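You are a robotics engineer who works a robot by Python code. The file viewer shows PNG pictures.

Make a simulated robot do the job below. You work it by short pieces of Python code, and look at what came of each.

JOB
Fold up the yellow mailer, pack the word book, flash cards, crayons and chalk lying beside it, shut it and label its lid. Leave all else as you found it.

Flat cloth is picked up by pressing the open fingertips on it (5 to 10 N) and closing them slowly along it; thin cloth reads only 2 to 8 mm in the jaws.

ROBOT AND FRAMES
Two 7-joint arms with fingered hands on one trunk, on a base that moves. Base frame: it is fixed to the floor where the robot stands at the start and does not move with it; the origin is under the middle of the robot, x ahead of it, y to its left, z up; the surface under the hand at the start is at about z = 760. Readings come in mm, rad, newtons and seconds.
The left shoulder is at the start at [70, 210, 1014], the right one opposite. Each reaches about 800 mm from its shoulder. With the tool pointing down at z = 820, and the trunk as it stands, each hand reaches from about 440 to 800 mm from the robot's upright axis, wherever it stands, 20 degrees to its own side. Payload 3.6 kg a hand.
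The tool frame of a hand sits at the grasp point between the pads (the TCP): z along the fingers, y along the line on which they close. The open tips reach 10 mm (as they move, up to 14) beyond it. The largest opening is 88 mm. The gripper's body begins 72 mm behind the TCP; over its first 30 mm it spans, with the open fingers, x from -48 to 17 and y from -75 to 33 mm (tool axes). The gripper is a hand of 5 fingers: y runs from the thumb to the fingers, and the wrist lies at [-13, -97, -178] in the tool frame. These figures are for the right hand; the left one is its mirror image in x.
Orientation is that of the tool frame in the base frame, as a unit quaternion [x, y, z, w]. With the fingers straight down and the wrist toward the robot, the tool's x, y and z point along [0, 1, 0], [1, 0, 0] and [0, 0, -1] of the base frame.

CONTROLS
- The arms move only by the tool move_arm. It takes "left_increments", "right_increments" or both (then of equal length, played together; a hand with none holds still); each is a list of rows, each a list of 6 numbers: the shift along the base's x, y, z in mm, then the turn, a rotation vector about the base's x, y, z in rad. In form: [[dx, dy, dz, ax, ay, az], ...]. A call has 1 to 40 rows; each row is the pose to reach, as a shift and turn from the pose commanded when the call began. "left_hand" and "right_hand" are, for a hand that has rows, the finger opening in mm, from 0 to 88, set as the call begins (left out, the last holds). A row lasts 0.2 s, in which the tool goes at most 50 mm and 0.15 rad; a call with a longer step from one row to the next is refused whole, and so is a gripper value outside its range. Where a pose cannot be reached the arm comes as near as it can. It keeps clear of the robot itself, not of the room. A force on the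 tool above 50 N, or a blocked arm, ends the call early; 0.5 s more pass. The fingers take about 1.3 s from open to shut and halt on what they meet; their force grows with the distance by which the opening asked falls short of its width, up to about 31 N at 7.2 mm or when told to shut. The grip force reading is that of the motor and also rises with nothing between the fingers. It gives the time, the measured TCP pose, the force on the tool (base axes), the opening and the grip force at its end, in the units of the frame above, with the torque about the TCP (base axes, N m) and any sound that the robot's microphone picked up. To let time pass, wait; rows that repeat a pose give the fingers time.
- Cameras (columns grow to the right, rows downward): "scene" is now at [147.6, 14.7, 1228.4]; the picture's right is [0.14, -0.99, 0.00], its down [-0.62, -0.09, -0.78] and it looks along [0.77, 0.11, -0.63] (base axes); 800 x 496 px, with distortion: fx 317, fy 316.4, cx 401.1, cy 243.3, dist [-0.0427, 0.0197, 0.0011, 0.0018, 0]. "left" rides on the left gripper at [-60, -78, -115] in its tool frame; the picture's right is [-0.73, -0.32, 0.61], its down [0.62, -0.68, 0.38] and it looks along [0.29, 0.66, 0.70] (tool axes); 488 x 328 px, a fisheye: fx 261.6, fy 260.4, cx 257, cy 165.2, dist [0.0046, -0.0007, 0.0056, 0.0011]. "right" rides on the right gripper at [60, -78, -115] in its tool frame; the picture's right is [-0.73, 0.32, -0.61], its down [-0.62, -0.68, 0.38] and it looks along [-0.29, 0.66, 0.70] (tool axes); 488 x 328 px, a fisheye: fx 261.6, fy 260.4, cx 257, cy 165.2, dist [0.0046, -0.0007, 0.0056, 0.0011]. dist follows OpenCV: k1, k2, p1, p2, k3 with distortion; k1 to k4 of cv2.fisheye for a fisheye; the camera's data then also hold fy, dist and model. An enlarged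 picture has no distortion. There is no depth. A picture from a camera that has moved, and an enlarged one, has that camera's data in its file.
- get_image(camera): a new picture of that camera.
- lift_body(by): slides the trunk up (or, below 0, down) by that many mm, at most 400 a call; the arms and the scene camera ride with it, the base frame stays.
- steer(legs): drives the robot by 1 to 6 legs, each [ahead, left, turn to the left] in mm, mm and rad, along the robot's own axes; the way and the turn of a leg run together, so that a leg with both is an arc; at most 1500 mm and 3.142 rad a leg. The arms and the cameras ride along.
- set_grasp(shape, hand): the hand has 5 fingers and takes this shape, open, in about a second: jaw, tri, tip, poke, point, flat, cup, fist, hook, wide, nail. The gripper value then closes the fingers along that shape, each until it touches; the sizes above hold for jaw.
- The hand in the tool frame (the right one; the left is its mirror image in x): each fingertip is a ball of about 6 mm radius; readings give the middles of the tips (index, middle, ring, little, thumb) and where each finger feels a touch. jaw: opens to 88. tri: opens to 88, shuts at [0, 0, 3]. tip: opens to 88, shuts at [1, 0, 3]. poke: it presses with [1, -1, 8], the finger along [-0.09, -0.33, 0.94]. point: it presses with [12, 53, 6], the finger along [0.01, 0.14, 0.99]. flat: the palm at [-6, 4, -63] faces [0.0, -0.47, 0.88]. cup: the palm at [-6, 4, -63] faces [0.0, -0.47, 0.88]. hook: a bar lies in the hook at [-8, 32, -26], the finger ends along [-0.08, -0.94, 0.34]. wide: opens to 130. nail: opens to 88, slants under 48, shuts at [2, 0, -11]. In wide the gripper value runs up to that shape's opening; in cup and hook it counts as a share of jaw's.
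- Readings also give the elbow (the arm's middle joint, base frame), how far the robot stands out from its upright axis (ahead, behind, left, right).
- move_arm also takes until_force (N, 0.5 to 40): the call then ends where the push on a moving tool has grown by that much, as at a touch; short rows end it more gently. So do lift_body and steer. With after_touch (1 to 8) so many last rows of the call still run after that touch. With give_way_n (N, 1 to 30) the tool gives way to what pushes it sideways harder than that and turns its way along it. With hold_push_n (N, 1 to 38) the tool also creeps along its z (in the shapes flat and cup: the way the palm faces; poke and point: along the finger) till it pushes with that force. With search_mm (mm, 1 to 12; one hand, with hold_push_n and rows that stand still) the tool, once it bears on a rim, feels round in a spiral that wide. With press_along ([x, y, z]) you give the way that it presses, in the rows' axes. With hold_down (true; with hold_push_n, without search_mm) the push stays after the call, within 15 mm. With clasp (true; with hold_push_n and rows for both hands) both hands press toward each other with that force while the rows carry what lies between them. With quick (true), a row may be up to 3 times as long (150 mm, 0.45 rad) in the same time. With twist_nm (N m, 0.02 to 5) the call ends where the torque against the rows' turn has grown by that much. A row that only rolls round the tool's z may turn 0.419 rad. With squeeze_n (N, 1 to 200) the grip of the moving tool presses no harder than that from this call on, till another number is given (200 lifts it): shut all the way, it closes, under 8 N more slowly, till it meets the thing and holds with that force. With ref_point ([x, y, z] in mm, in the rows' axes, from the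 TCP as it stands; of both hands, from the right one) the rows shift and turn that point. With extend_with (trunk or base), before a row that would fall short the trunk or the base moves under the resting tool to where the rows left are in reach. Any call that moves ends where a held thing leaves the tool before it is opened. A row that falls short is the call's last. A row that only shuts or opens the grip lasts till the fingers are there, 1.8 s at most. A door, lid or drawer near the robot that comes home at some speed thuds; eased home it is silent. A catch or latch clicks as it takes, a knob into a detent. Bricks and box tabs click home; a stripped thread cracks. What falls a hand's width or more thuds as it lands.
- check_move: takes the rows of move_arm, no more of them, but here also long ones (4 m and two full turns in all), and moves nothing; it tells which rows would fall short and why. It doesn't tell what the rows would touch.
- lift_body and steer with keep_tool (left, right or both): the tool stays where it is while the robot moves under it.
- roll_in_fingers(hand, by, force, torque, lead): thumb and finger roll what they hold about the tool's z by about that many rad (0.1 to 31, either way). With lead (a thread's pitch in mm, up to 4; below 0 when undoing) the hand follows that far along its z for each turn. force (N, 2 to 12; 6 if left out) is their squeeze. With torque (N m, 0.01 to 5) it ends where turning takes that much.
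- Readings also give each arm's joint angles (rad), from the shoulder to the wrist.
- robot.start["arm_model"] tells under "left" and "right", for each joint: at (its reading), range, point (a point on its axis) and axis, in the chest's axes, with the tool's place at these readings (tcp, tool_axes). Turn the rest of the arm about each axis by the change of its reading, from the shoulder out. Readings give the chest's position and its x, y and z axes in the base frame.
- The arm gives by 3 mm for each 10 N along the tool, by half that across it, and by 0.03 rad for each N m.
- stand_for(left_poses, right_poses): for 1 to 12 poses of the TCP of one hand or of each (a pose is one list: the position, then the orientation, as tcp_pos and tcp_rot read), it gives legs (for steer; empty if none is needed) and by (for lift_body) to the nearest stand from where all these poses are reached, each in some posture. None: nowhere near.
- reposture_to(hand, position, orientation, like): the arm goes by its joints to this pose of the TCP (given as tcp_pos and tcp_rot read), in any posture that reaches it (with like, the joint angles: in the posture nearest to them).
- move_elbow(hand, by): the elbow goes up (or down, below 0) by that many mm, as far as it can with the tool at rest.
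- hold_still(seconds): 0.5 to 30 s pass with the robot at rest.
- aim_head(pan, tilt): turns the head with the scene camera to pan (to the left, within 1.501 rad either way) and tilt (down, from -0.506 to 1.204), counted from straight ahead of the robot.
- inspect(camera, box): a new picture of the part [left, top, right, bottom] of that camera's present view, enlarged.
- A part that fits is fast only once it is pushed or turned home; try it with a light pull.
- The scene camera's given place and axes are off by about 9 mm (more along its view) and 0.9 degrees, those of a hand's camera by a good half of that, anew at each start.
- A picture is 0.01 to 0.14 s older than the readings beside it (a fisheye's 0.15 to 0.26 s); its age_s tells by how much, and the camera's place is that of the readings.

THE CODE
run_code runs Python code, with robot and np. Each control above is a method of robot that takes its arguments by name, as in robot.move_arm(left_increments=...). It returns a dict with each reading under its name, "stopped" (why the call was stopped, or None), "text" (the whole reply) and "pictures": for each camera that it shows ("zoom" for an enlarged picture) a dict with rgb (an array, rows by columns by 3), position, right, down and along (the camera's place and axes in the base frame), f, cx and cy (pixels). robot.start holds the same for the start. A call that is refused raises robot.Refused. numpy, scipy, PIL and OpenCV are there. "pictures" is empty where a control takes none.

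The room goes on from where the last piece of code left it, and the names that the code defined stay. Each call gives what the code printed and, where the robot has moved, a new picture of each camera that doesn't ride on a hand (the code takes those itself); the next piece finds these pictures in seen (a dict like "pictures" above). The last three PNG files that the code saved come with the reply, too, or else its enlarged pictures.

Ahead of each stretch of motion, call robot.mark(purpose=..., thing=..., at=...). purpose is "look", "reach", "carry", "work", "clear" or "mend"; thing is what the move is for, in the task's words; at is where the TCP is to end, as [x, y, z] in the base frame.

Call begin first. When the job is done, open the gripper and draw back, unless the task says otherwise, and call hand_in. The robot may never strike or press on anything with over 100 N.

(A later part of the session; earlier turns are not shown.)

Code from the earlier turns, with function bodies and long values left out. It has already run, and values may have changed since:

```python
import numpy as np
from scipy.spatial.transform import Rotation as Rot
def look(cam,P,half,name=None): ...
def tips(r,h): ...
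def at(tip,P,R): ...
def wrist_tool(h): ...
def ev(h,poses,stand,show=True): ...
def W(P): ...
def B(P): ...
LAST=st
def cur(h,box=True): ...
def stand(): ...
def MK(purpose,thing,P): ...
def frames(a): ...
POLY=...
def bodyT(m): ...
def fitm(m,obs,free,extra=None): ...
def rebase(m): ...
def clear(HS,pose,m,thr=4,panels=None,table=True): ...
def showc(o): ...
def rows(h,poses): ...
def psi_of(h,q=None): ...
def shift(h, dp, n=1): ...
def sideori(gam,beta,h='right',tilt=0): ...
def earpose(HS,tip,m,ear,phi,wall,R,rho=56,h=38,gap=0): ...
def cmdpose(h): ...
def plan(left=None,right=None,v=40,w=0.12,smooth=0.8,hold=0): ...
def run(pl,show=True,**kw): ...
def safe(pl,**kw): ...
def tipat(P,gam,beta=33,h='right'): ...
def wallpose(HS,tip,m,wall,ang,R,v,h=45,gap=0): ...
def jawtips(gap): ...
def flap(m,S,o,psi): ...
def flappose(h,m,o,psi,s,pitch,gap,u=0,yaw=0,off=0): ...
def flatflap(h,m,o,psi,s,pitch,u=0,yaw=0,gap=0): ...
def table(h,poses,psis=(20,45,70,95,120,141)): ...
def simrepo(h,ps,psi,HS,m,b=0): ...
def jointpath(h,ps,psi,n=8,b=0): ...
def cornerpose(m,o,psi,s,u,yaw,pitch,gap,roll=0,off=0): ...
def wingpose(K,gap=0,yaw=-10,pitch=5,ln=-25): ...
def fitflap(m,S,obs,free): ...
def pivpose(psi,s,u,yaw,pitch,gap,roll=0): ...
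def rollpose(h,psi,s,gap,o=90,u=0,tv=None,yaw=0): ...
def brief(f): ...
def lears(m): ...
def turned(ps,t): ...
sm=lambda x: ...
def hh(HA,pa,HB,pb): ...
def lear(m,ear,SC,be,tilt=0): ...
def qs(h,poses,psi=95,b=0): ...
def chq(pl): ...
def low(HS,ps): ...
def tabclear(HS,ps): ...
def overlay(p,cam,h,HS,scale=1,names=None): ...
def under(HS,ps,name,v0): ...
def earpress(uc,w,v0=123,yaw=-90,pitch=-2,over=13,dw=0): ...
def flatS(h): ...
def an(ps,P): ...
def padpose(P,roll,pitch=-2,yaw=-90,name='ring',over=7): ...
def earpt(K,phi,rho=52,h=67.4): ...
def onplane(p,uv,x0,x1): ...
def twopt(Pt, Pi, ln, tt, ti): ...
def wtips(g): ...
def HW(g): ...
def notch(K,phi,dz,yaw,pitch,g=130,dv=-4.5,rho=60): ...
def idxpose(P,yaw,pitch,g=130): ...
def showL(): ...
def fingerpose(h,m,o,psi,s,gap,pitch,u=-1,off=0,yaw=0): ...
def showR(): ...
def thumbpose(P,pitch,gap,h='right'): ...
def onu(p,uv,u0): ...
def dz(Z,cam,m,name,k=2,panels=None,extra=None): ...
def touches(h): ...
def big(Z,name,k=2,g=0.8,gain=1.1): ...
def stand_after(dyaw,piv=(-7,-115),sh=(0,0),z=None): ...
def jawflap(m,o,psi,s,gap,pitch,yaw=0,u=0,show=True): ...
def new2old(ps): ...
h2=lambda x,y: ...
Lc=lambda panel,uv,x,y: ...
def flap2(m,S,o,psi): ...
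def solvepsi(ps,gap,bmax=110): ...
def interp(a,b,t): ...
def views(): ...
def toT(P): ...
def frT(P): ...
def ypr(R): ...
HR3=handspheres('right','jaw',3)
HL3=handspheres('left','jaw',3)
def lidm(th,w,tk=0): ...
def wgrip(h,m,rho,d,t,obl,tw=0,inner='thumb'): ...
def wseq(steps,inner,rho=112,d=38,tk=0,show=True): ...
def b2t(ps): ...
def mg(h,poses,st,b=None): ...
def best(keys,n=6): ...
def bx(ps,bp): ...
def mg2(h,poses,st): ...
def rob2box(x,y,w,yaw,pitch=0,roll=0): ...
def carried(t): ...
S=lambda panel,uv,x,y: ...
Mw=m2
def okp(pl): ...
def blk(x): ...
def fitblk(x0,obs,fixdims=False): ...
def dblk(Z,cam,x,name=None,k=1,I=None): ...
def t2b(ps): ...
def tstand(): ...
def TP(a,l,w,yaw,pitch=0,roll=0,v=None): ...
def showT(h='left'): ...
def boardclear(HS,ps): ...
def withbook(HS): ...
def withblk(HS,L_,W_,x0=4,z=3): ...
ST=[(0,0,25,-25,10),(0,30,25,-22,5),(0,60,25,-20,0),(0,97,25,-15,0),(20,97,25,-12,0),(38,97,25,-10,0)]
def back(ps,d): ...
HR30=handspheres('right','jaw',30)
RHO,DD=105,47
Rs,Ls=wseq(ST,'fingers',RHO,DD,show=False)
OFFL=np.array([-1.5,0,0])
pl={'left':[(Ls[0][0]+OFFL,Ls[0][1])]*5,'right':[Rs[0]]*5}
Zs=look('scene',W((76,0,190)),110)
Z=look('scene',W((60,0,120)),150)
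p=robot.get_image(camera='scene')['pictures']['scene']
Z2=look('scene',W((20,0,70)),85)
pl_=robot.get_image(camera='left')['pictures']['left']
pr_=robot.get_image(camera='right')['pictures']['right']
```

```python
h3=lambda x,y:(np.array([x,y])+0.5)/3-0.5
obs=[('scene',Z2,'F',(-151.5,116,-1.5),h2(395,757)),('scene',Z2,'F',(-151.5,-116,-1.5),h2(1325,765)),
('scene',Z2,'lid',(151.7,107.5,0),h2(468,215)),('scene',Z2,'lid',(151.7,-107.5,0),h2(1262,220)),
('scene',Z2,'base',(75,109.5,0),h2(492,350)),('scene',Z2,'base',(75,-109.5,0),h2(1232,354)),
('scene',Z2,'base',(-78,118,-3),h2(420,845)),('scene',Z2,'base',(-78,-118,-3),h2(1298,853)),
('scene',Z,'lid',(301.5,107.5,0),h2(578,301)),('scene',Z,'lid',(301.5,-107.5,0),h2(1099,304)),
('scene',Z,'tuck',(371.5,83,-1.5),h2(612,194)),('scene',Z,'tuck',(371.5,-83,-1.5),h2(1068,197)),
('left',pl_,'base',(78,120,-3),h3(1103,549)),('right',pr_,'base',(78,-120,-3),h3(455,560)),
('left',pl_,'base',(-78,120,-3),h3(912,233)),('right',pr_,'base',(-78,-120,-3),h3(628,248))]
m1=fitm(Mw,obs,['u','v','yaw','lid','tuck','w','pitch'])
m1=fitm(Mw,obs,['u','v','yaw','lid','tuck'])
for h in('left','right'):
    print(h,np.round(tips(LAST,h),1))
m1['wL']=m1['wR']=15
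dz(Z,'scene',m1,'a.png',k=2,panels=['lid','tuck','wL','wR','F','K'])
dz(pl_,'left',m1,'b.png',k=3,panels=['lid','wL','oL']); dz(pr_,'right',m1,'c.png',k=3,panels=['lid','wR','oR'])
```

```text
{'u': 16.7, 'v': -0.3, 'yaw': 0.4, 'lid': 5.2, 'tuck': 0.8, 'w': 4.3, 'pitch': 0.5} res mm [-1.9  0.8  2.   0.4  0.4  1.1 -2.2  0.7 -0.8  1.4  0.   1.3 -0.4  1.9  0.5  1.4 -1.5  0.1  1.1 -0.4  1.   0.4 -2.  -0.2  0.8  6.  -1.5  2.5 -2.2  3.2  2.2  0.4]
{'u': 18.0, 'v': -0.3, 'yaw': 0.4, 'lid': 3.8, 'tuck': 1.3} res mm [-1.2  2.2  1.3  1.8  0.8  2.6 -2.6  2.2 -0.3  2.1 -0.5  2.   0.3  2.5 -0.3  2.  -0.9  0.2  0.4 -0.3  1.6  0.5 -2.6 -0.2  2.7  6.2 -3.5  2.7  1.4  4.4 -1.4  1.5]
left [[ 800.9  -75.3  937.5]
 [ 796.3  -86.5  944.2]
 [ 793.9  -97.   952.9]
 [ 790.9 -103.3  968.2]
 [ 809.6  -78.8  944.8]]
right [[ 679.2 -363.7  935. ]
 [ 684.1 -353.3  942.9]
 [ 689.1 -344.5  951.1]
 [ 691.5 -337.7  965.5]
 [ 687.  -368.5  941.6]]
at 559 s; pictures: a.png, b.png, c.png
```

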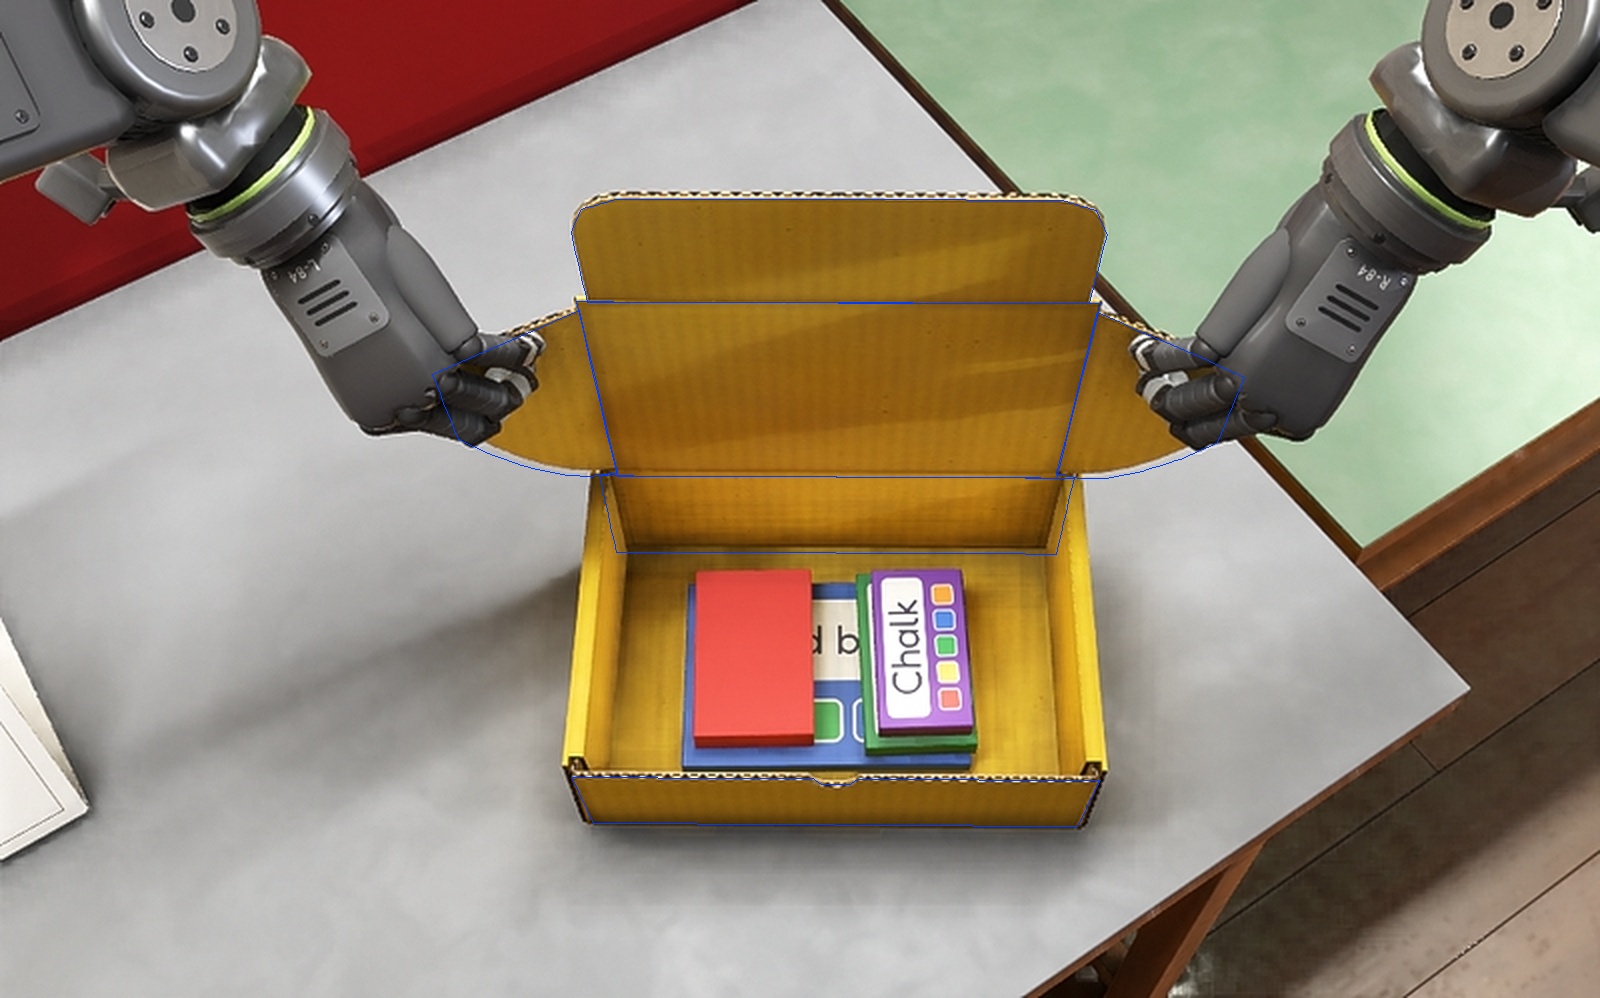

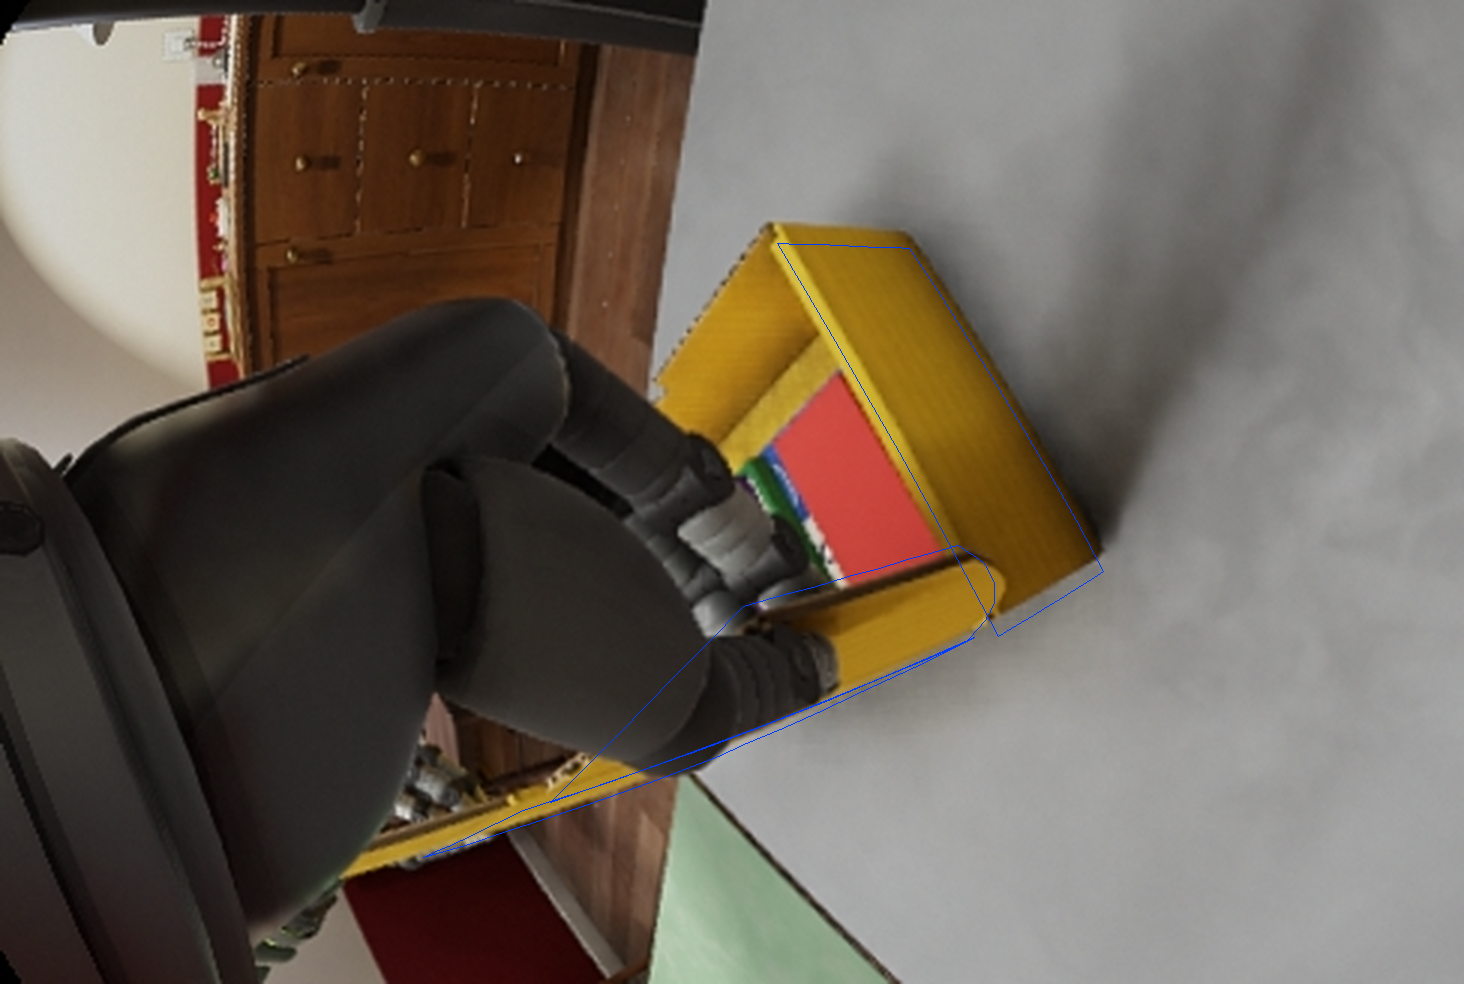

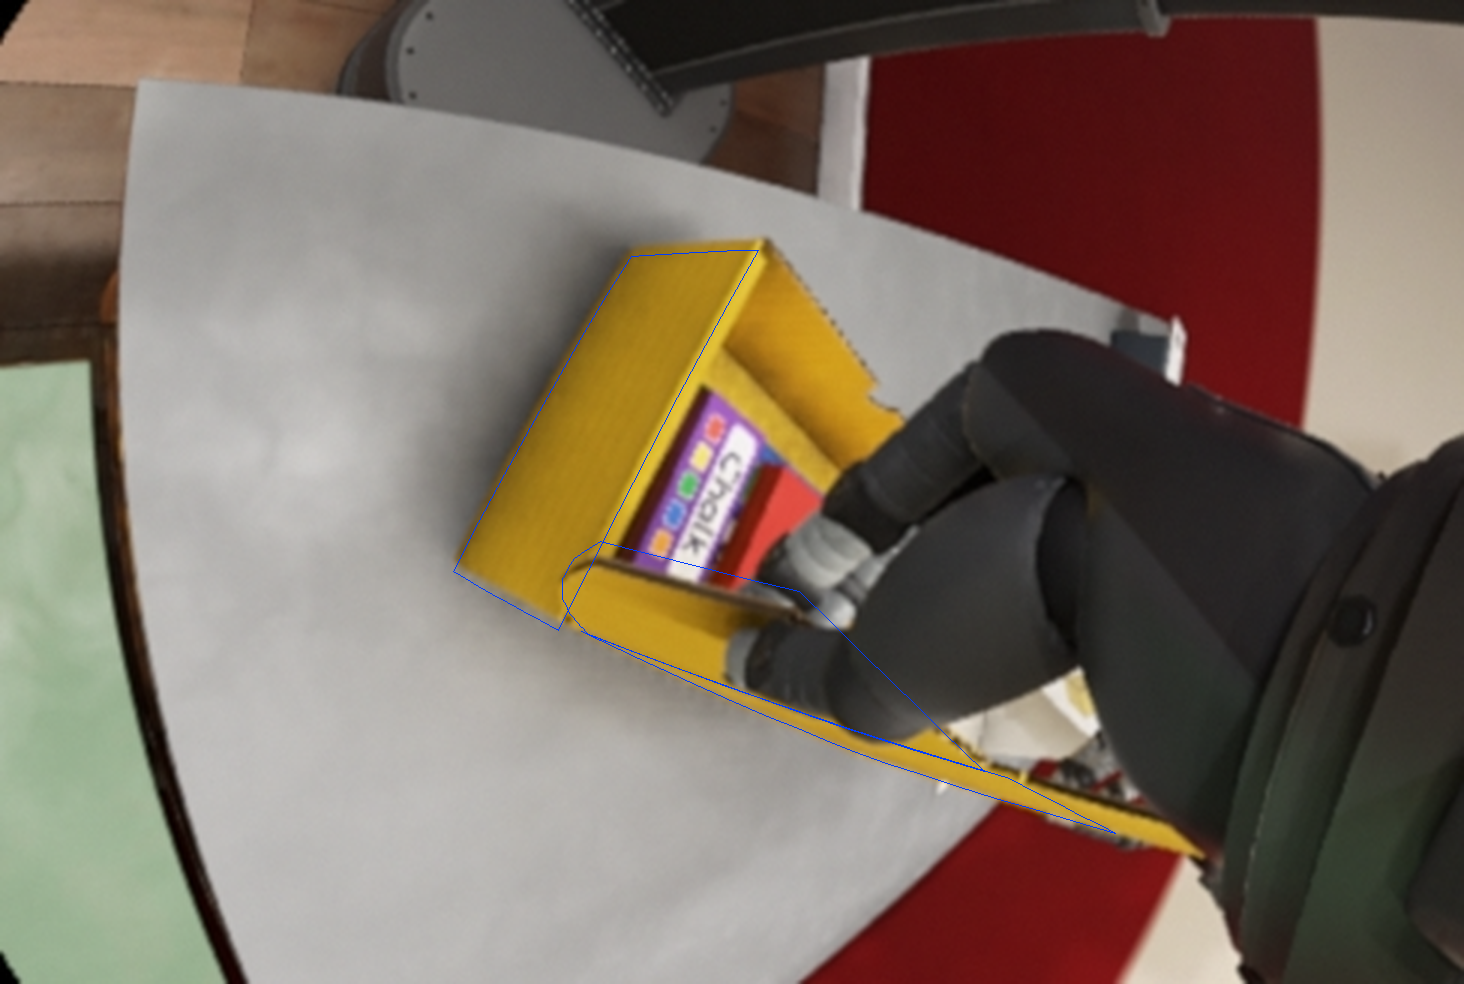

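```python
r=robot.hold_still(seconds=0.5) if False else None
m1=fitm(Mw,obs,['u','v','yaw','lid','tuck','w','pitch'])
def inpanel(m,k,P):
    T=np.linalg.inv(bodyT(m)@frames(m)[k]); return np.atleast_2d(P)@T[:3,:3].T+T[:3,3]
for wv in (5,8,11,14):
    m=dict(m1,wL=wv,wR=wv)
    for h,k in(('left','wL'),('right','wR')):
        tp=np.array([B(x) for x in tips(LAST,h)]); Y=inpanel(m,k,tp); Y[:,0]-=151.7; Y[:,1]=abs(Y[:,1])-107.5; Y[:,2]+=1.5
        print(wv,h,np.round(Y,1).tolist())
print(LAST['left_force'],LAST['right_force'])
print(LAST['text'])
```

```text
{'u': 16.7, 'v': -0.3, 'yaw': 0.4, 'lid': 5.2, 'tuck': 0.8, 'w': 4.3, 'pitch': 0.5} res mm [-1.9  0.8  2.   0.4  0.4  1.1 -2.2  0.7 -0.8  1.4  0.   1.3 -0.4  1.9  0.5  1.4 -1.5  0.1  1.1 -0.4  1.   0.4 -2.  -0.2  0.8  6.  -1.5  2.5 -2.2  3.2  2.2  0.4]
5 left [[100.0, 50.3, 10.8], [106.7, 38.2, 11.1], [115.1, 27.4, 9.4], [130.4, 20.3, 9.0], [106.5, 49.6, 0.8]]
5 right [[97.3, 49.9, 9.4], [105.2, 38.3, 9.3], [113.3, 28.1, 8.4], [127.7, 20.9, 8.4], [103.2, 50.4, -0.3]]
8 left [[100.0, 50.8, 8.1], [106.7, 38.7, 9.0], [115.1, 27.8, 8.0], [130.4, 20.8, 7.9], [106.5, 49.6, -1.8]]
8 right [[97.3, 50.3, 6.8], [105.2, 38.7, 7.3], [113.3, 28.5, 6.9], [127.7, 21.3, 7.3], [103.2, 50.3, -3.0]]
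11 left [[100.0, 51.1, 5.4], [106.7, 39.1, 7.0], [115.1, 28.2, 6.5], [130.4, 21.2, 6.8], [106.5, 49.4, -4.4]]
11 right [[97.3, 50.6, 4.1], [105.2, 39.1, 5.3], [113.3, 28.8, 5.4], [127.7, 21.7, 6.1], [103.2, 50.1, -5.6]]
14 left [[100.0, 51.3, 2.8], [106.7, 39.4, 5.0], [115.1, 28.5, 5.0], [130.4, 21.5, 5.7], [106.5, 49.2, -7.0]]
14 right [[97.3, 50.7, 1.5], [105.2, 39.3, 3.2], [113.3, 29.1, 3.9], [127.7, 21.9, 5.0], [103.2, 49.7, -8.2]]
[-0.7, -2.3, 0.8] [0.4, 1.2, 0.0]
clock: 559.1
left_tcp_pos: [802.8, -78.2, 943.2]
left_tcp_rot: [-0.625, 0.721, -0.287, -0.087]
left_force: [-0.7, -2.3, 0.8]
left_mean force: [-0.21, -0.28, 0.08]
left_ft_torque: [0.04, 0.05, -0.12]
left_finger_gap: 1.0
left_grip_force: 28.3
left_shape: jaw
left_fingertips: [[-4.8, 3.7, 2.7], [8.9, 5.4, 2.0], [22.5, 4.5, -0.2], [35.9, 2.3, -10.1], [-0.1, -7.0, 0.6]]
left_touch: [[-4.9, 1.1, 4.1], [9.9, 0.5, 4.5], [23.5, 0.9, 1.2], [36.2, -1.8, -9.0], [0.6, -2.8, -0.2]]
left_joint angles: [1.183, 0.632, -1.632, 1.148, 2.021, -1.141, -2.733]
left_elbow: [678.2, 204.3, 1240.3]
right_tcp_pos: [681.0, -364.4, 941.5]
right_tcp_rot: [-0.41, 0.862, -0.036, 0.295]
right_force: [0.4, 1.2, 0.0]
right_mean force: [0.06, 0.48, -0.04]
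right_ft_torque: [0.01, 0.11, 0.13]
right_finger_gap: 0.2
right_grip_force: 28.1
right_shape: jaw
right_fingertips: [[3.5, 3.7, 4.5], [-10.3, 4.8, 2.5], [-23.1, 4.7, 0.0], [-36.1, 3.2, -9.3], [0.0, -6.9, 2.4]]
right_touch: [[4.0, 0.6, 4.8], [-10.9, 1.8, 6.1], [-22.8, 1.3, -0.1], [-35.9, -1.4, -8.7], [-1.1, -2.3, 0.8]]
right_joint angles: [1.127, 0.606, -1.522, 1.131, 1.932, -1.19, -2.704]
right_elbow: [377.6, -460.3, 1228.1]
left joints allow a turn about the tool's z of: [2.618, -3.142]
right joints allow a turn about the tool's z of: [3.142, -2.618]
trunk travel left (down, up): [-878.0, 62.0]
robot x, y, heading: [235.0, -1.6, -0.409]
stands out: [614.0, 267.0, 433.0, 426.0]
chest position: [243.2, -7.0, 1343.0]
chest axes: [[0.9154, -0.4025, -0.0038], [0.4025, 0.9154, 0.0], [0.0035, -0.0015, 1.0]]
head pan, tilt: [0.002, 0.998]
at 559 s; pictures: none, as the robot has not moved
```

```python
Mw.update(u=16,v=-0.3,yaw=0.4,lid=4.5,wL=10,wR=10,tuck=1,w=0); rebase(Mw)
def T4(ps): T=np.eye(4); T[:3,:3]=ps[1]; T[:3,3]=ps[0]; return T
def P4(T): return (T[:3,3].copy(),T[:3,:3].copy())
m0=dict(Mw,w=1.5)
REL={h:np.linalg.inv(bodyT(m0)@frames(m0)[k])@T4(cur(h)) for h,k in(('left','wL'),('right','wR'))}
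def wrel(h,th,w,dobl=0,du=0):
    m=lidm(th,w,1); m['u']=du; k='wL' if h=='left' else 'wR'
    p,R=P4(bodyT(m)@frames(m)[k]@REL[h]); 
    return at([0,0,2.5],p+R@[0,0,2.5],R@Rot.from_euler('x',-dobl,degrees=True).as_matrix())
seq=[(4.5,10,0),(4.5,30,0),(4.5,50,0),(4.5,75,0),(4.5,97,0),(20,97,0),(38,97,3)]
for th,w,do in seq:
    a=wrel('right',th,w,do); b=wrel('left',th,w,do); m=lidm(th,w,1)
    c={k:v for k,v in clear(HR3,a,m,8).items() if k[1]!='wR' or ('tip' not in k[0] and v<2)}
    print((th,w),np.round(a[0]),ypr(a[1]),np.round(b[0]),ypr(b[1]),hh(HR3,a,HL3,b),showc(c))
ev('right',[wrel('right',*s) for s in seq],stand()); ev('left',[wrel('left',*s) for s in seq],stand())
pl=plan(left=[wrel('left',*s) for s in seq[1:]],right=[wrel('right',*s) for s in seq[1:]],v=20,w=0.08); print(len(pl['left'])); chq(pl)
```

```text
{'c': array([ 689.08, -197.82,  761.8 ]), 'yaw': np.float64(-0.4045867227617904)} stand [-485.    -0.1   -0.6  581.2]
(4.5, 10) [  58. -156.  178.] [169. -20. -29.] [ 57. 155. 180.] [-170.  -20.   29.] (237, 'little_tip', 'little_tip') thumb/wR:-1.1
(4.5, 30) [  42. -150.  177.] [149. -20. -30.] [ 42. 148. 179.] [-150.  -20.   30.] (215, 'little', 'little') thumb/wR:-1.1
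(4.5, 50) [  29. -139.  176.] [128. -18. -31.] [ 30. 137. 178.] [-129.  -19.   32.] (185, 'little', 'little') thumb/wR:-1.1
(4.5, 75) [  20. -119.  175.] [102. -16. -32.] [ 21. 118. 177.] [-103.  -16.   33.] (141, 'middle', 'middle') thumb/wR:-1.1
(4.5, 97) [  19. -100.  175.] [ 79. -14. -32.] [ 20. 100. 177.] [-80. -14.  33.] (92, 'index', 'index') thumb/wR:-1.1
(20, 97) [  -6. -100.  156.] [ 77. -10. -47.] [ -5. 100. 158.] [-78. -11.  48.] (92, 'index', 'index') thumb/wR:-1.1
(38, 97) [ -28. -100.  126.] [ 69.   2. -65.] [-27. 100. 129.] [-70.   1.  65.] (97, 'index', 'index') thumb/wR:0
    [  58. -156.  178.] | - m0.26 psi 95 [68..126] | + m0.43 psi 117 [68..128]
    [  42. -150.  177.] | - m0.63 psi 101 [47..128] | + m0.66 psi 104 [47..128]
    [  29. -139.  176.] | - m0.82 psi 95 [29..128] | + m0.82 psi 95 [29..128]
    [  20. -119.  175.] | - m0.75 psi 86 [2..128] | + m0.57 psi 81 [2..126]
    [  19. -100.  175.] | - m0.64 psi 95 [0..128] | + m0.16 psi 65 [27..119]
    [  -6. -100.  156.] | - m0.61 psi 27 [-6..128] | + m-0.08 psi 108 []
    [ -28. -100.  126.] | - m0.78 psi 27 [-9..126] | + m0.50 psi 77 [-9..126]
    [ 57. 155. 180.] | - m0.25 psi 95 [68..126] | + m0.44 psi 117 [68..128]
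    [ 42. 148. 179.] | - m0.63 psi 101 [47..128] | + m0.66 psi 104 [47..128]
    [ 30. 137. 178.] | - m0.82 psi 95 [29..128] | + m0.82 psi 95 [29..128]
    [ 21. 118. 177.] | - m0.74 psi 83 [5..128] | + m0.58 psi 81 [5..126]
    [ 20. 100. 177.] | - m0.64 psi 99 [0..128] | + m0.16 psi 65 [23..117]
    [ -5. 100. 158.] | - m0.61 psi 27 [-6..128] | + m-0.07 psi 110 []
    [-27. 100. 129.] | - m0.76 psi 23 [-9..126] | + m0.49 psi 81 [-9..126]
29
every row is in reach
at 559 s; pictures: scene
```

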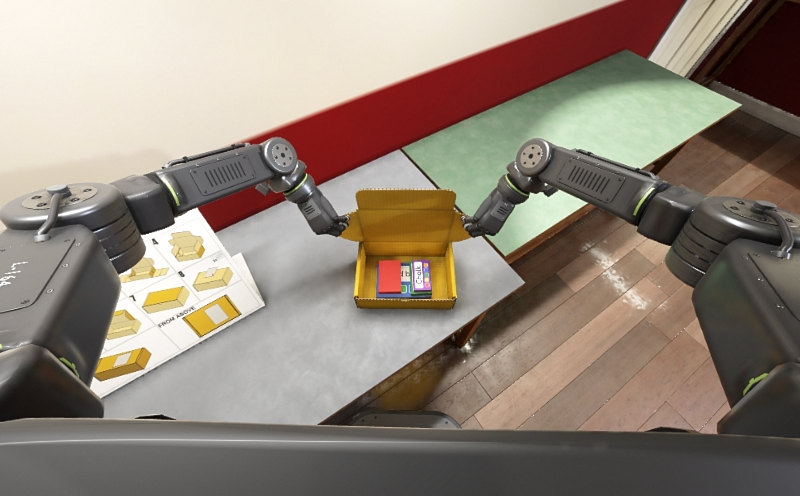

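```python
s1=[(4.5,20,0),(4.5,32,0),(4.5,44,0),(4.5,55,0)]
MK('work','lid wings of the mailer',wrel('right',*s1[-1])[0])
pl=plan(left=[wrel('left',*s) for s in s1],right=[wrel('right',*s) for s in s1],v=20,w=0.08)
r=safe(pl)
Z=look('scene',W((40,0,120)),130); dz(Z,'scene',lidm(4.5,55,1),'a.png',k=2,panels=['lid','tuck','wL','wR','F'])
pl_=robot.get_image(camera='left')['pictures']['left']; pr_=robot.get_image(camera='right')['pictures']['right']
dz(pl_,'left',lidm(4.5,55,1),'b.png',k=2,panels=['lid','wL','oL']); dz(pr_,'right',lidm(4.5,55,1),'c.png',k=2,panels=['lid','wR','oR'])
```

```text
t 562.5 stopped: None base [235.0, -1.6, -0.409] chest z 1340.9
  L box [ 27.8 132.5 177.3] ypr [-124.5  -18.    32. ] F [-0.8 -3.8  0.1] gap 0.0 grip 27.9 q [1.225, 0.813, -1.827, 1.663, 1.522, -0.483, -1.499]
  R box [  25.9 -135.   177.1] ypr [124.  -17.9 -32. ] F [1.  2.8 1.2] gap 0.2 grip 28.6 q [1.094, 0.808, -1.642, 1.651, 1.459, -0.585, -1.52]
  > left_touch: [[-5.2, 0.7, 3.9], [9.4, 0.8, 4.7], [23.3, 1.4, 1.6], [35.3, -1.7, -10.1], [-1.7, -3.3, 0.9]]
  > right_touch: [[4.8, 0.5, 5.2], [-11.8, 1.2, 5.4], [-23.0, 0.8, 0.8], [-36.7, -0.9, -8.5], [-0.1, -3.1, 1.4]]
  > left joints allow a turn about the tool's z of: [2.618, -2.094]
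  > right joints allow a turn about the tool's z of: [2.094, -2.793]
at 562 s; pictures: scene, a.png, b.png, c.png
```

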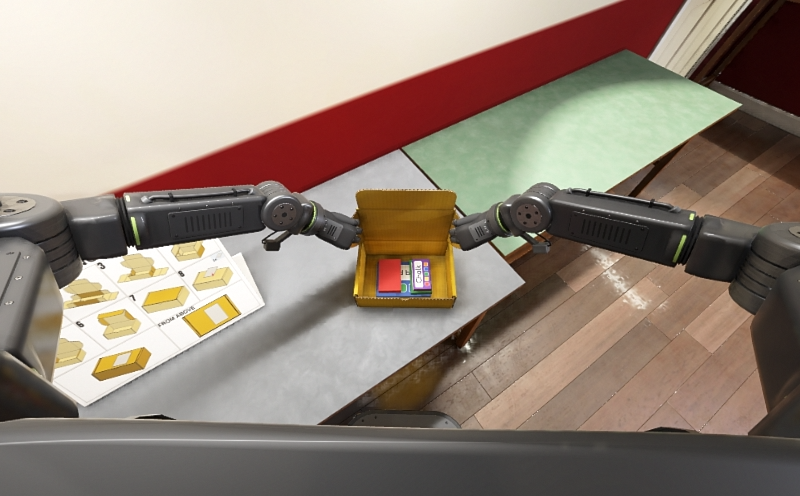

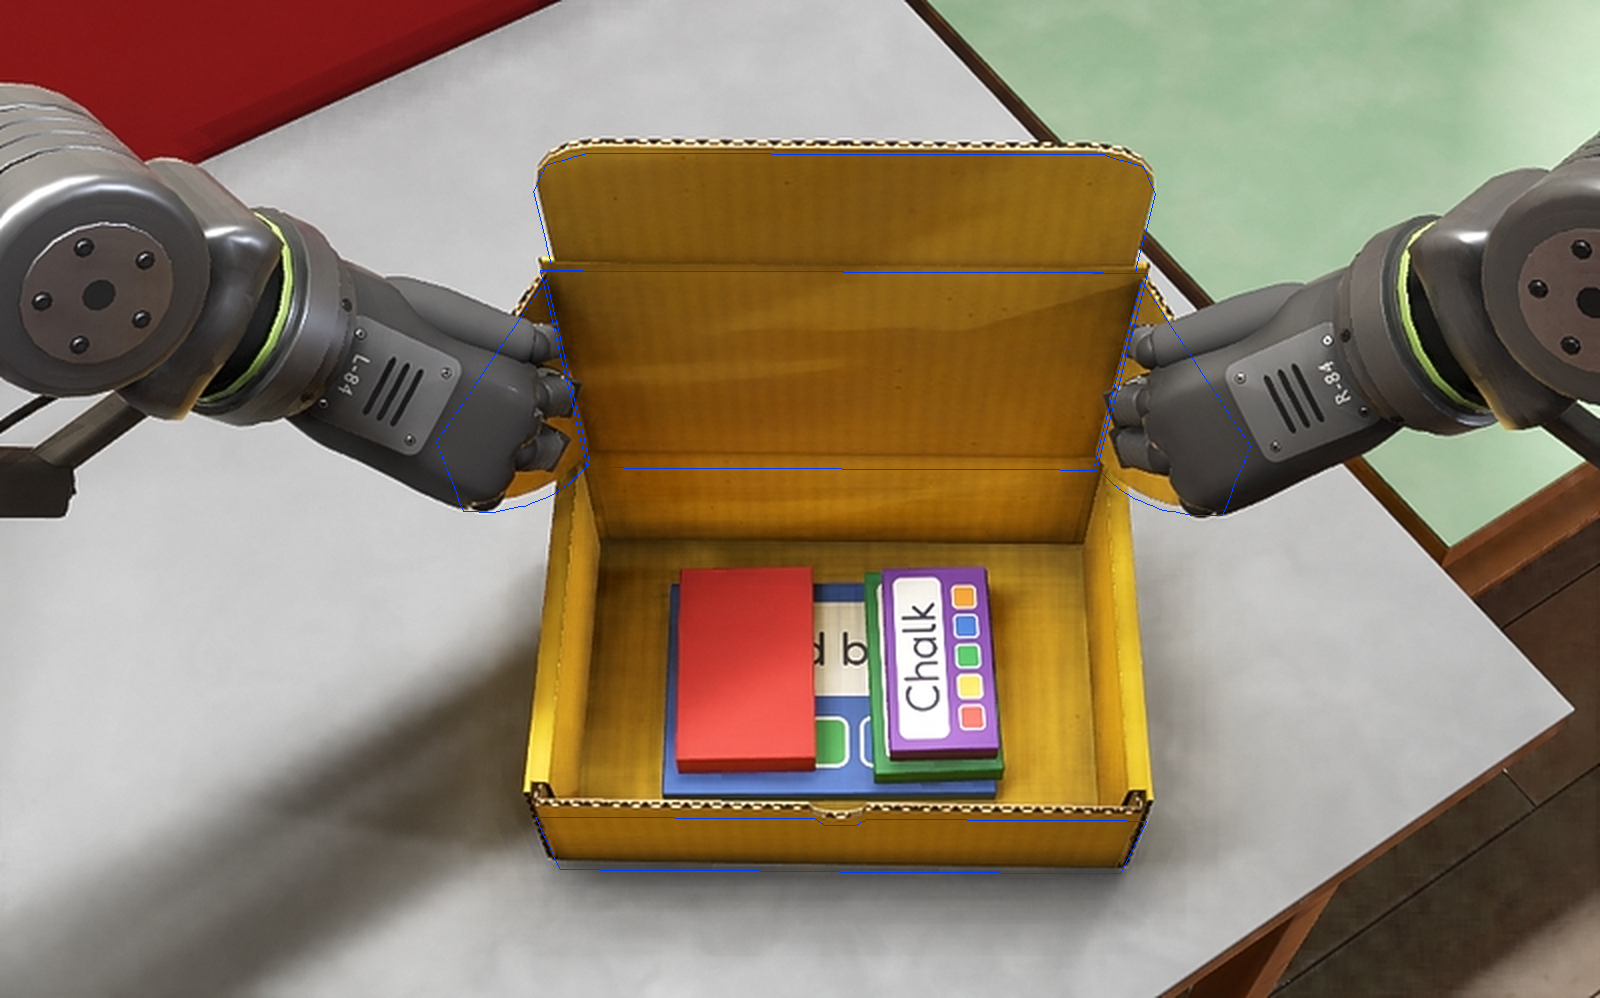

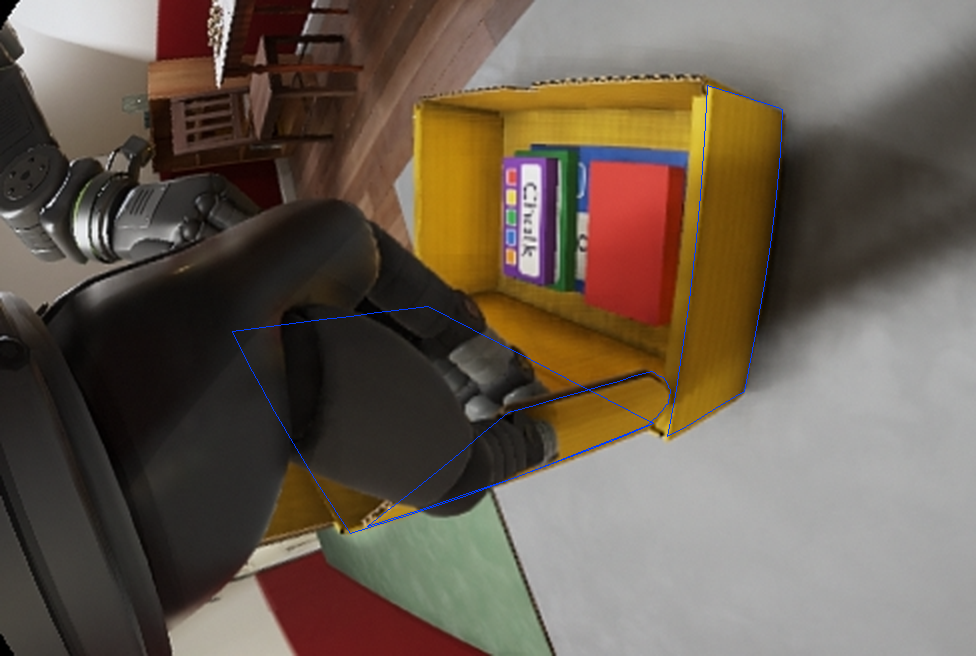

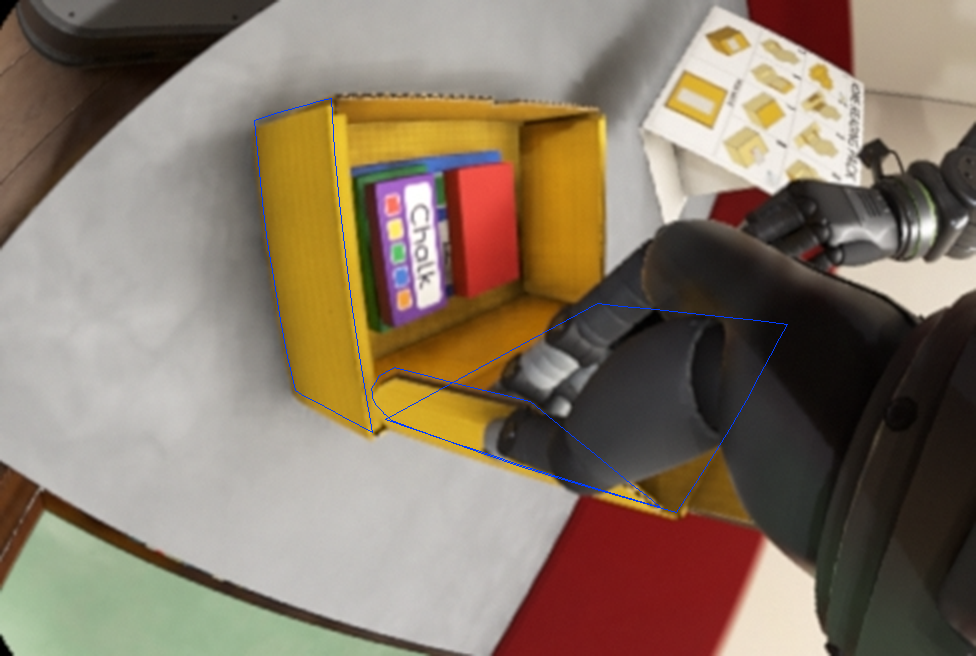

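```python
s2=[(4.5,66,0),(5,77,0),(7,87,0),(11,94,0),(17,97,0)]
MK('work','lid wings of the mailer',wrel('right',*s2[-1])[0])
pl=plan(left=[wrel('left',*s) for s in s2],right=[wrel('right',*s) for s in s2],v=20,w=0.08)
r=safe(pl)
mm=lidm(17,97,1)
Z=look('scene',W((20,0,120)),130); dz(Z,'scene',mm,'a.png',k=2,panels=['lid','tuck','wL','wR','F'])
pl_=robot.get_image(camera='left')['pictures']['left']; pr_=robot.get_image(camera='right')['pictures']['right']
dz(pl_,'left',mm,'b.png',k=2,panels=['lid','wL','oL']); dz(pr_,'right',mm,'c.png',k=2,panels=['lid','wR','oR'])
```

```text
t 565.5 stopped: None base [235.0, -1.6, -0.409] chest z 1341.9
  L box [ -1.4  98.8 162.7] ypr [-78.9 -11.5  44.8] F [ 0.  -3.4 -0.5] gap 0.0 grip 28.6 q [0.691, 0.723, -1.436, 1.902, -0.035, -0.873, 0.058]
  R box [ -0.9 -99.3 161.4] ypr [ 78.2 -11.1 -44.7] F [0.9 4.4 3.8] gap 0.2 grip 27.9 q [0.614, 0.693, -1.337, 1.885, -0.012, -0.86, -0.038]
  > left_touch: [[-5.8, 0.0, 3.4], [10.1, 0.6, 4.3], [23.5, 1.1, 1.3], [35.8, -1.8, -10.2], [-1.3, -2.8, 1.7]]
  > right_touch: [[5.0, 1.5, 3.8], [-9.7, 0.9, 5.0], [-22.8, 1.3, 0.5], [-37.6, -1.0, -7.9], [-0.2, -3.2, 1.2]]
  > left joints allow a turn about the tool's z of: [2.618, -2.269]
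  > right joints allow a turn about the tool's z of: [2.269, -2.618]
at 566 s; pictures: scene, a.png, b.png, c.png
```

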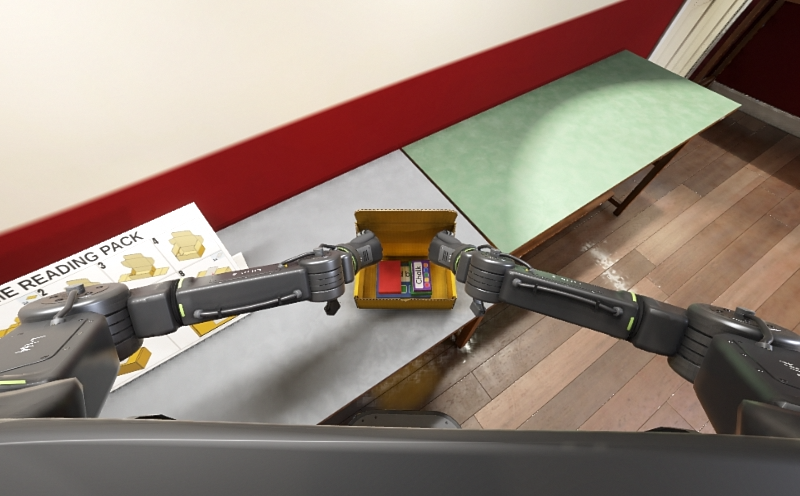

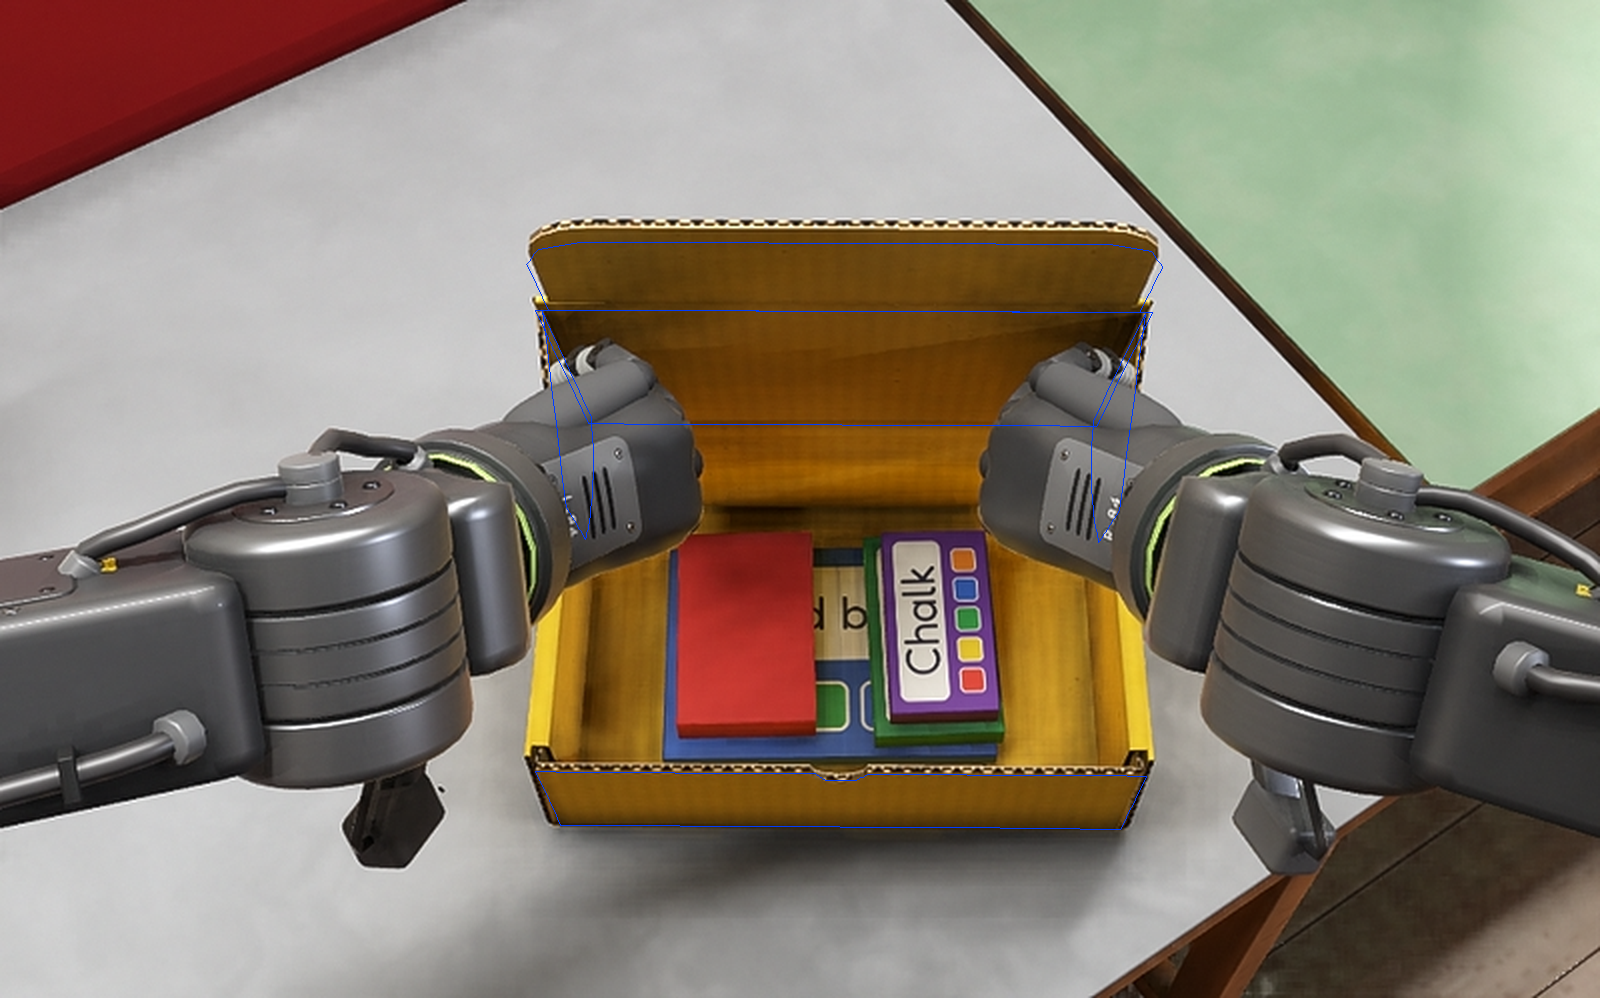

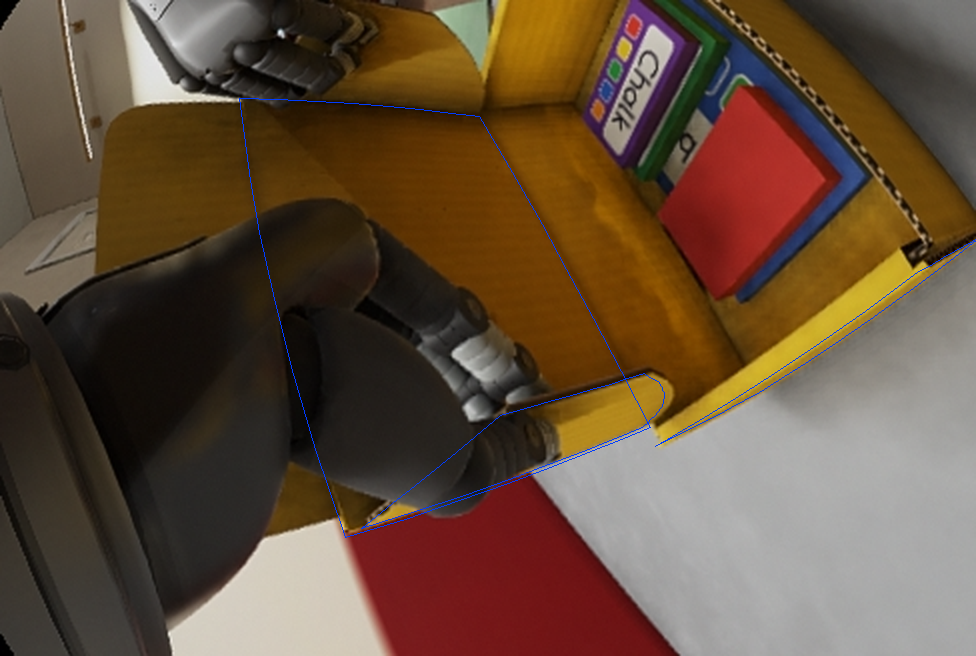

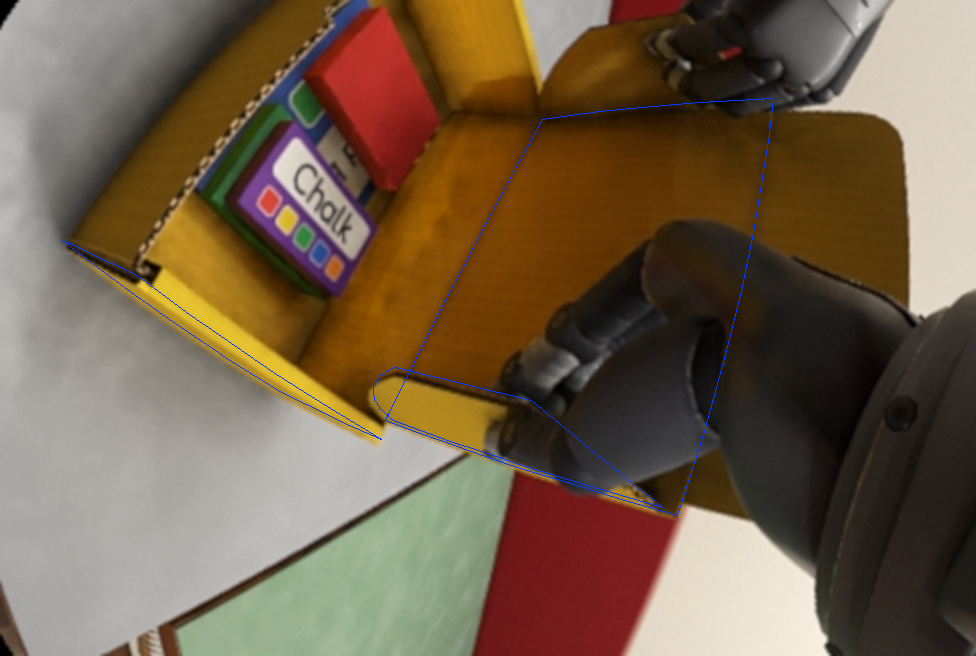

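```python
for th in (30,38,42,46,50,54):
    a=wrel('right',th,96); b=wrel('left',th,96); m=lidm(th,96,1)
    c={k:v for k,v in clear(HR30,a,m,25).items() if k[1] not in('wR','lid','tuck','eFR','eKR')}
    ab=back(a,50)
    c2={k:v for k,v in clear(HR30,ab,m,25).items() if k[1] not in('wR','lid','tuck','eFR','eKR')}
    print(th,np.round(a[0]),ypr(a[1]),'wrist',np.round(a[0]+a[1]@wrist_tool('right')),showc(c),'| back',np.round(ab[0]),showc(c2))
    ev('right',[a,ab],stand())
for tk in (30,40,50,60,70):
    m=lidm(42,96,tk); b=wrel('left',42,96)
    print(tk,showc(clear(HL3,b,m,15,panels=['tuck'],table=False)))
```

```text
30 [ -19. -101.  140.] [ 75.  -7. -57.] wrist [-185. -135.  253.]  | back [-58. -85. 167.] 
    [ -19. -101.  140.] | - m0.68 psi 18 [-9..126] | + m0.27 psi 77 [27..126]
    [-58. -85. 167.] | - m0.51 psi 0 [-12..119] | + m0.25 psi 77 [14..119]
38 [ -28. -101.  126.] [ 71.  -2. -65.] wrist [-207. -135.  215.]  | back [-70. -85. 148.] 
    [ -28. -101.  126.] | - m0.77 psi 27 [-9..122] | + m0.45 psi 77 [-9..122]
    [-70. -85. 148.] | - m0.62 psi 2 [-18..101] | + m0.38 psi 5 [-6..101]
42 [ -31. -101.  119.] [ 67.   2. -69.] wrist [-216. -135.  195.]  | back [-75. -85. 137.] 
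    [ -31. -101.  119.] | - m0.84 psi 32 [-12..119] | + m0.48 psi 72 [-12..119]
    [-75. -85. 137.] | - m0.69 psi 9 [-18..95] | + m0.43 psi -6 [-12..95]
46 [ -34. -101.  111.] [ 63.   7. -72.] wrist [-224. -135.  174.]  | back [-79. -85. 127.] 
    [ -34. -101.  111.] | - m0.87 psi 36 [-12..110] | + m0.54 psi 2 [-12..110]
    [-79. -85. 127.] | - m0.77 psi 14 [-21..90] | + m0.48 psi -12 [-21..90]
50 [ -36. -101.  104.] [ 56.  14. -76.] wrist [-230. -135.  153.] thumb_tip/oR:18.8 thumb_tip/bR:18.8 thumb/oR:20.2 thumb/bR:20.2 thumb_tip/iR:20.6 thumb/iR:21.8 | back [-82. -85. 116.] 
    [ -36. -101.  104.] | - m0.84 psi 36 [-12..108] | + m0.69 psi 18 [-12..108]
    [-82. -85. 116.] | - m0.82 psi 20 [-12..86] | + m0.63 psi 2 [-21..86]
54 [ -38. -101.   96.] [ 44.  26. -79.] wrist [-235. -135.  131.] thumb_tip/oR:10.9 thumb_tip/bR:10.9 thumb/oR:11.5 thumb/bR:11.5 thumb/iR:12.9 thumb_tip/iR:13.4 thumb/F:14.2 index/F:19.7 palm/F:21.2 | back [-85. -85. 104.] thumb_tip/F:20.1 index/F:21.1 index_tip/F:21.3 thumb_tip/bR:22.3 thumb_tip/iR:22.3 thumb_tip/oR:22.7 thumb/F:23.6
    [ -38. -101.   96.] | - m0.80 psi 32 [2..101] | + m0.78 psi 29 [-12..101]
    [-85. -85. 104.] | - m0.78 psi 18 [-9..81] | + m0.73 psi 11 [-21..81]
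30 little/tuck:9.6 palm/tuck:10.1
40 palm/tuck:0.4 little/tuck:2.1
50 palm/tuck:-10.8 little/tuck:-5.8 ring/tuck:8.3
60 palm/tuck:-10.1 little/tuck:-8.4 ring/tuck:0 middle/tuck:13.1
70 palm/tuck:-12 little/tuck:-8.6 ring/tuck:-8.6 middle/tuck:3.5 thumb/tuck:10.5 index/tuck:13.9
at 566 s; pictures: none, as the robot has not moved
```

```python
s3=[(23,97,0),(29,97,0),(35,97,0),(42,97,0)]
MK('work','lid of the mailer',wrel('right',*s3[-1])[0])
pl=plan(left=[wrel('left',*s) for s in s3],right=[wrel('right',*s) for s in s3],v=20,w=0.07)
r=safe(pl,until_force=14)
mm=lidm(42,97,1)
Z=look('scene',W((0,0,120)),130); dz(Z,'scene',mm,'a.png',k=2,panels=['lid','tuck','F'])
pl_=robot.get_image(camera='left')['pictures']['left']; pr_=robot.get_image(camera='right')['pictures']['right']
dz(pl_,'left',mm,'b.png',k=2,panels=['lid','wL','oL']); dz(pr_,'right',mm,'c.png',k=2,panels=['lid','wR','oR'])
```

```text
t 568.4 stopped: None base [235.0, -1.6, -0.409] chest z 1341.7
  L box [-31.1  97.5 121.4] ypr [-68.1   1.2  68.8] F [ 0.2 -3.7  0.1] gap 0.0 grip 28.1 q [0.356, 0.641, -1.4, 1.698, -1.042, -0.85, 0.527]
  R box [-30.4 -98.3 121.1] ypr [ 66.3   2.8 -68.4] F [-0.1  4.   4.5] gap 0.2 grip 27.7 q [0.239, 0.6, -1.232, 1.688, -1.079, -0.737, 0.456]
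  > left_touch: [[-5.9, 0.2, 3.8], [9.3, 1.4, 3.8], [21.4, 0.8, 0.7], [35.9, -1.9, -9.9], [-1.4, -4.1, 1.0]]
  > right_touch: [[4.7, -0.6, 4.3], [-8.8, 1.2, 4.3], [-24.3, 0.4, 0.6], [-35.9, -2.3, -9.0], [-0.3, -3.7, 0.6]]
  > left joints allow a turn about the tool's z of: [2.269, -1.745]
  > right joints allow a turn about the tool's z of: [1.745, -2.269]
at 568 s; pictures: scene, a.png, b.png, c.png
```

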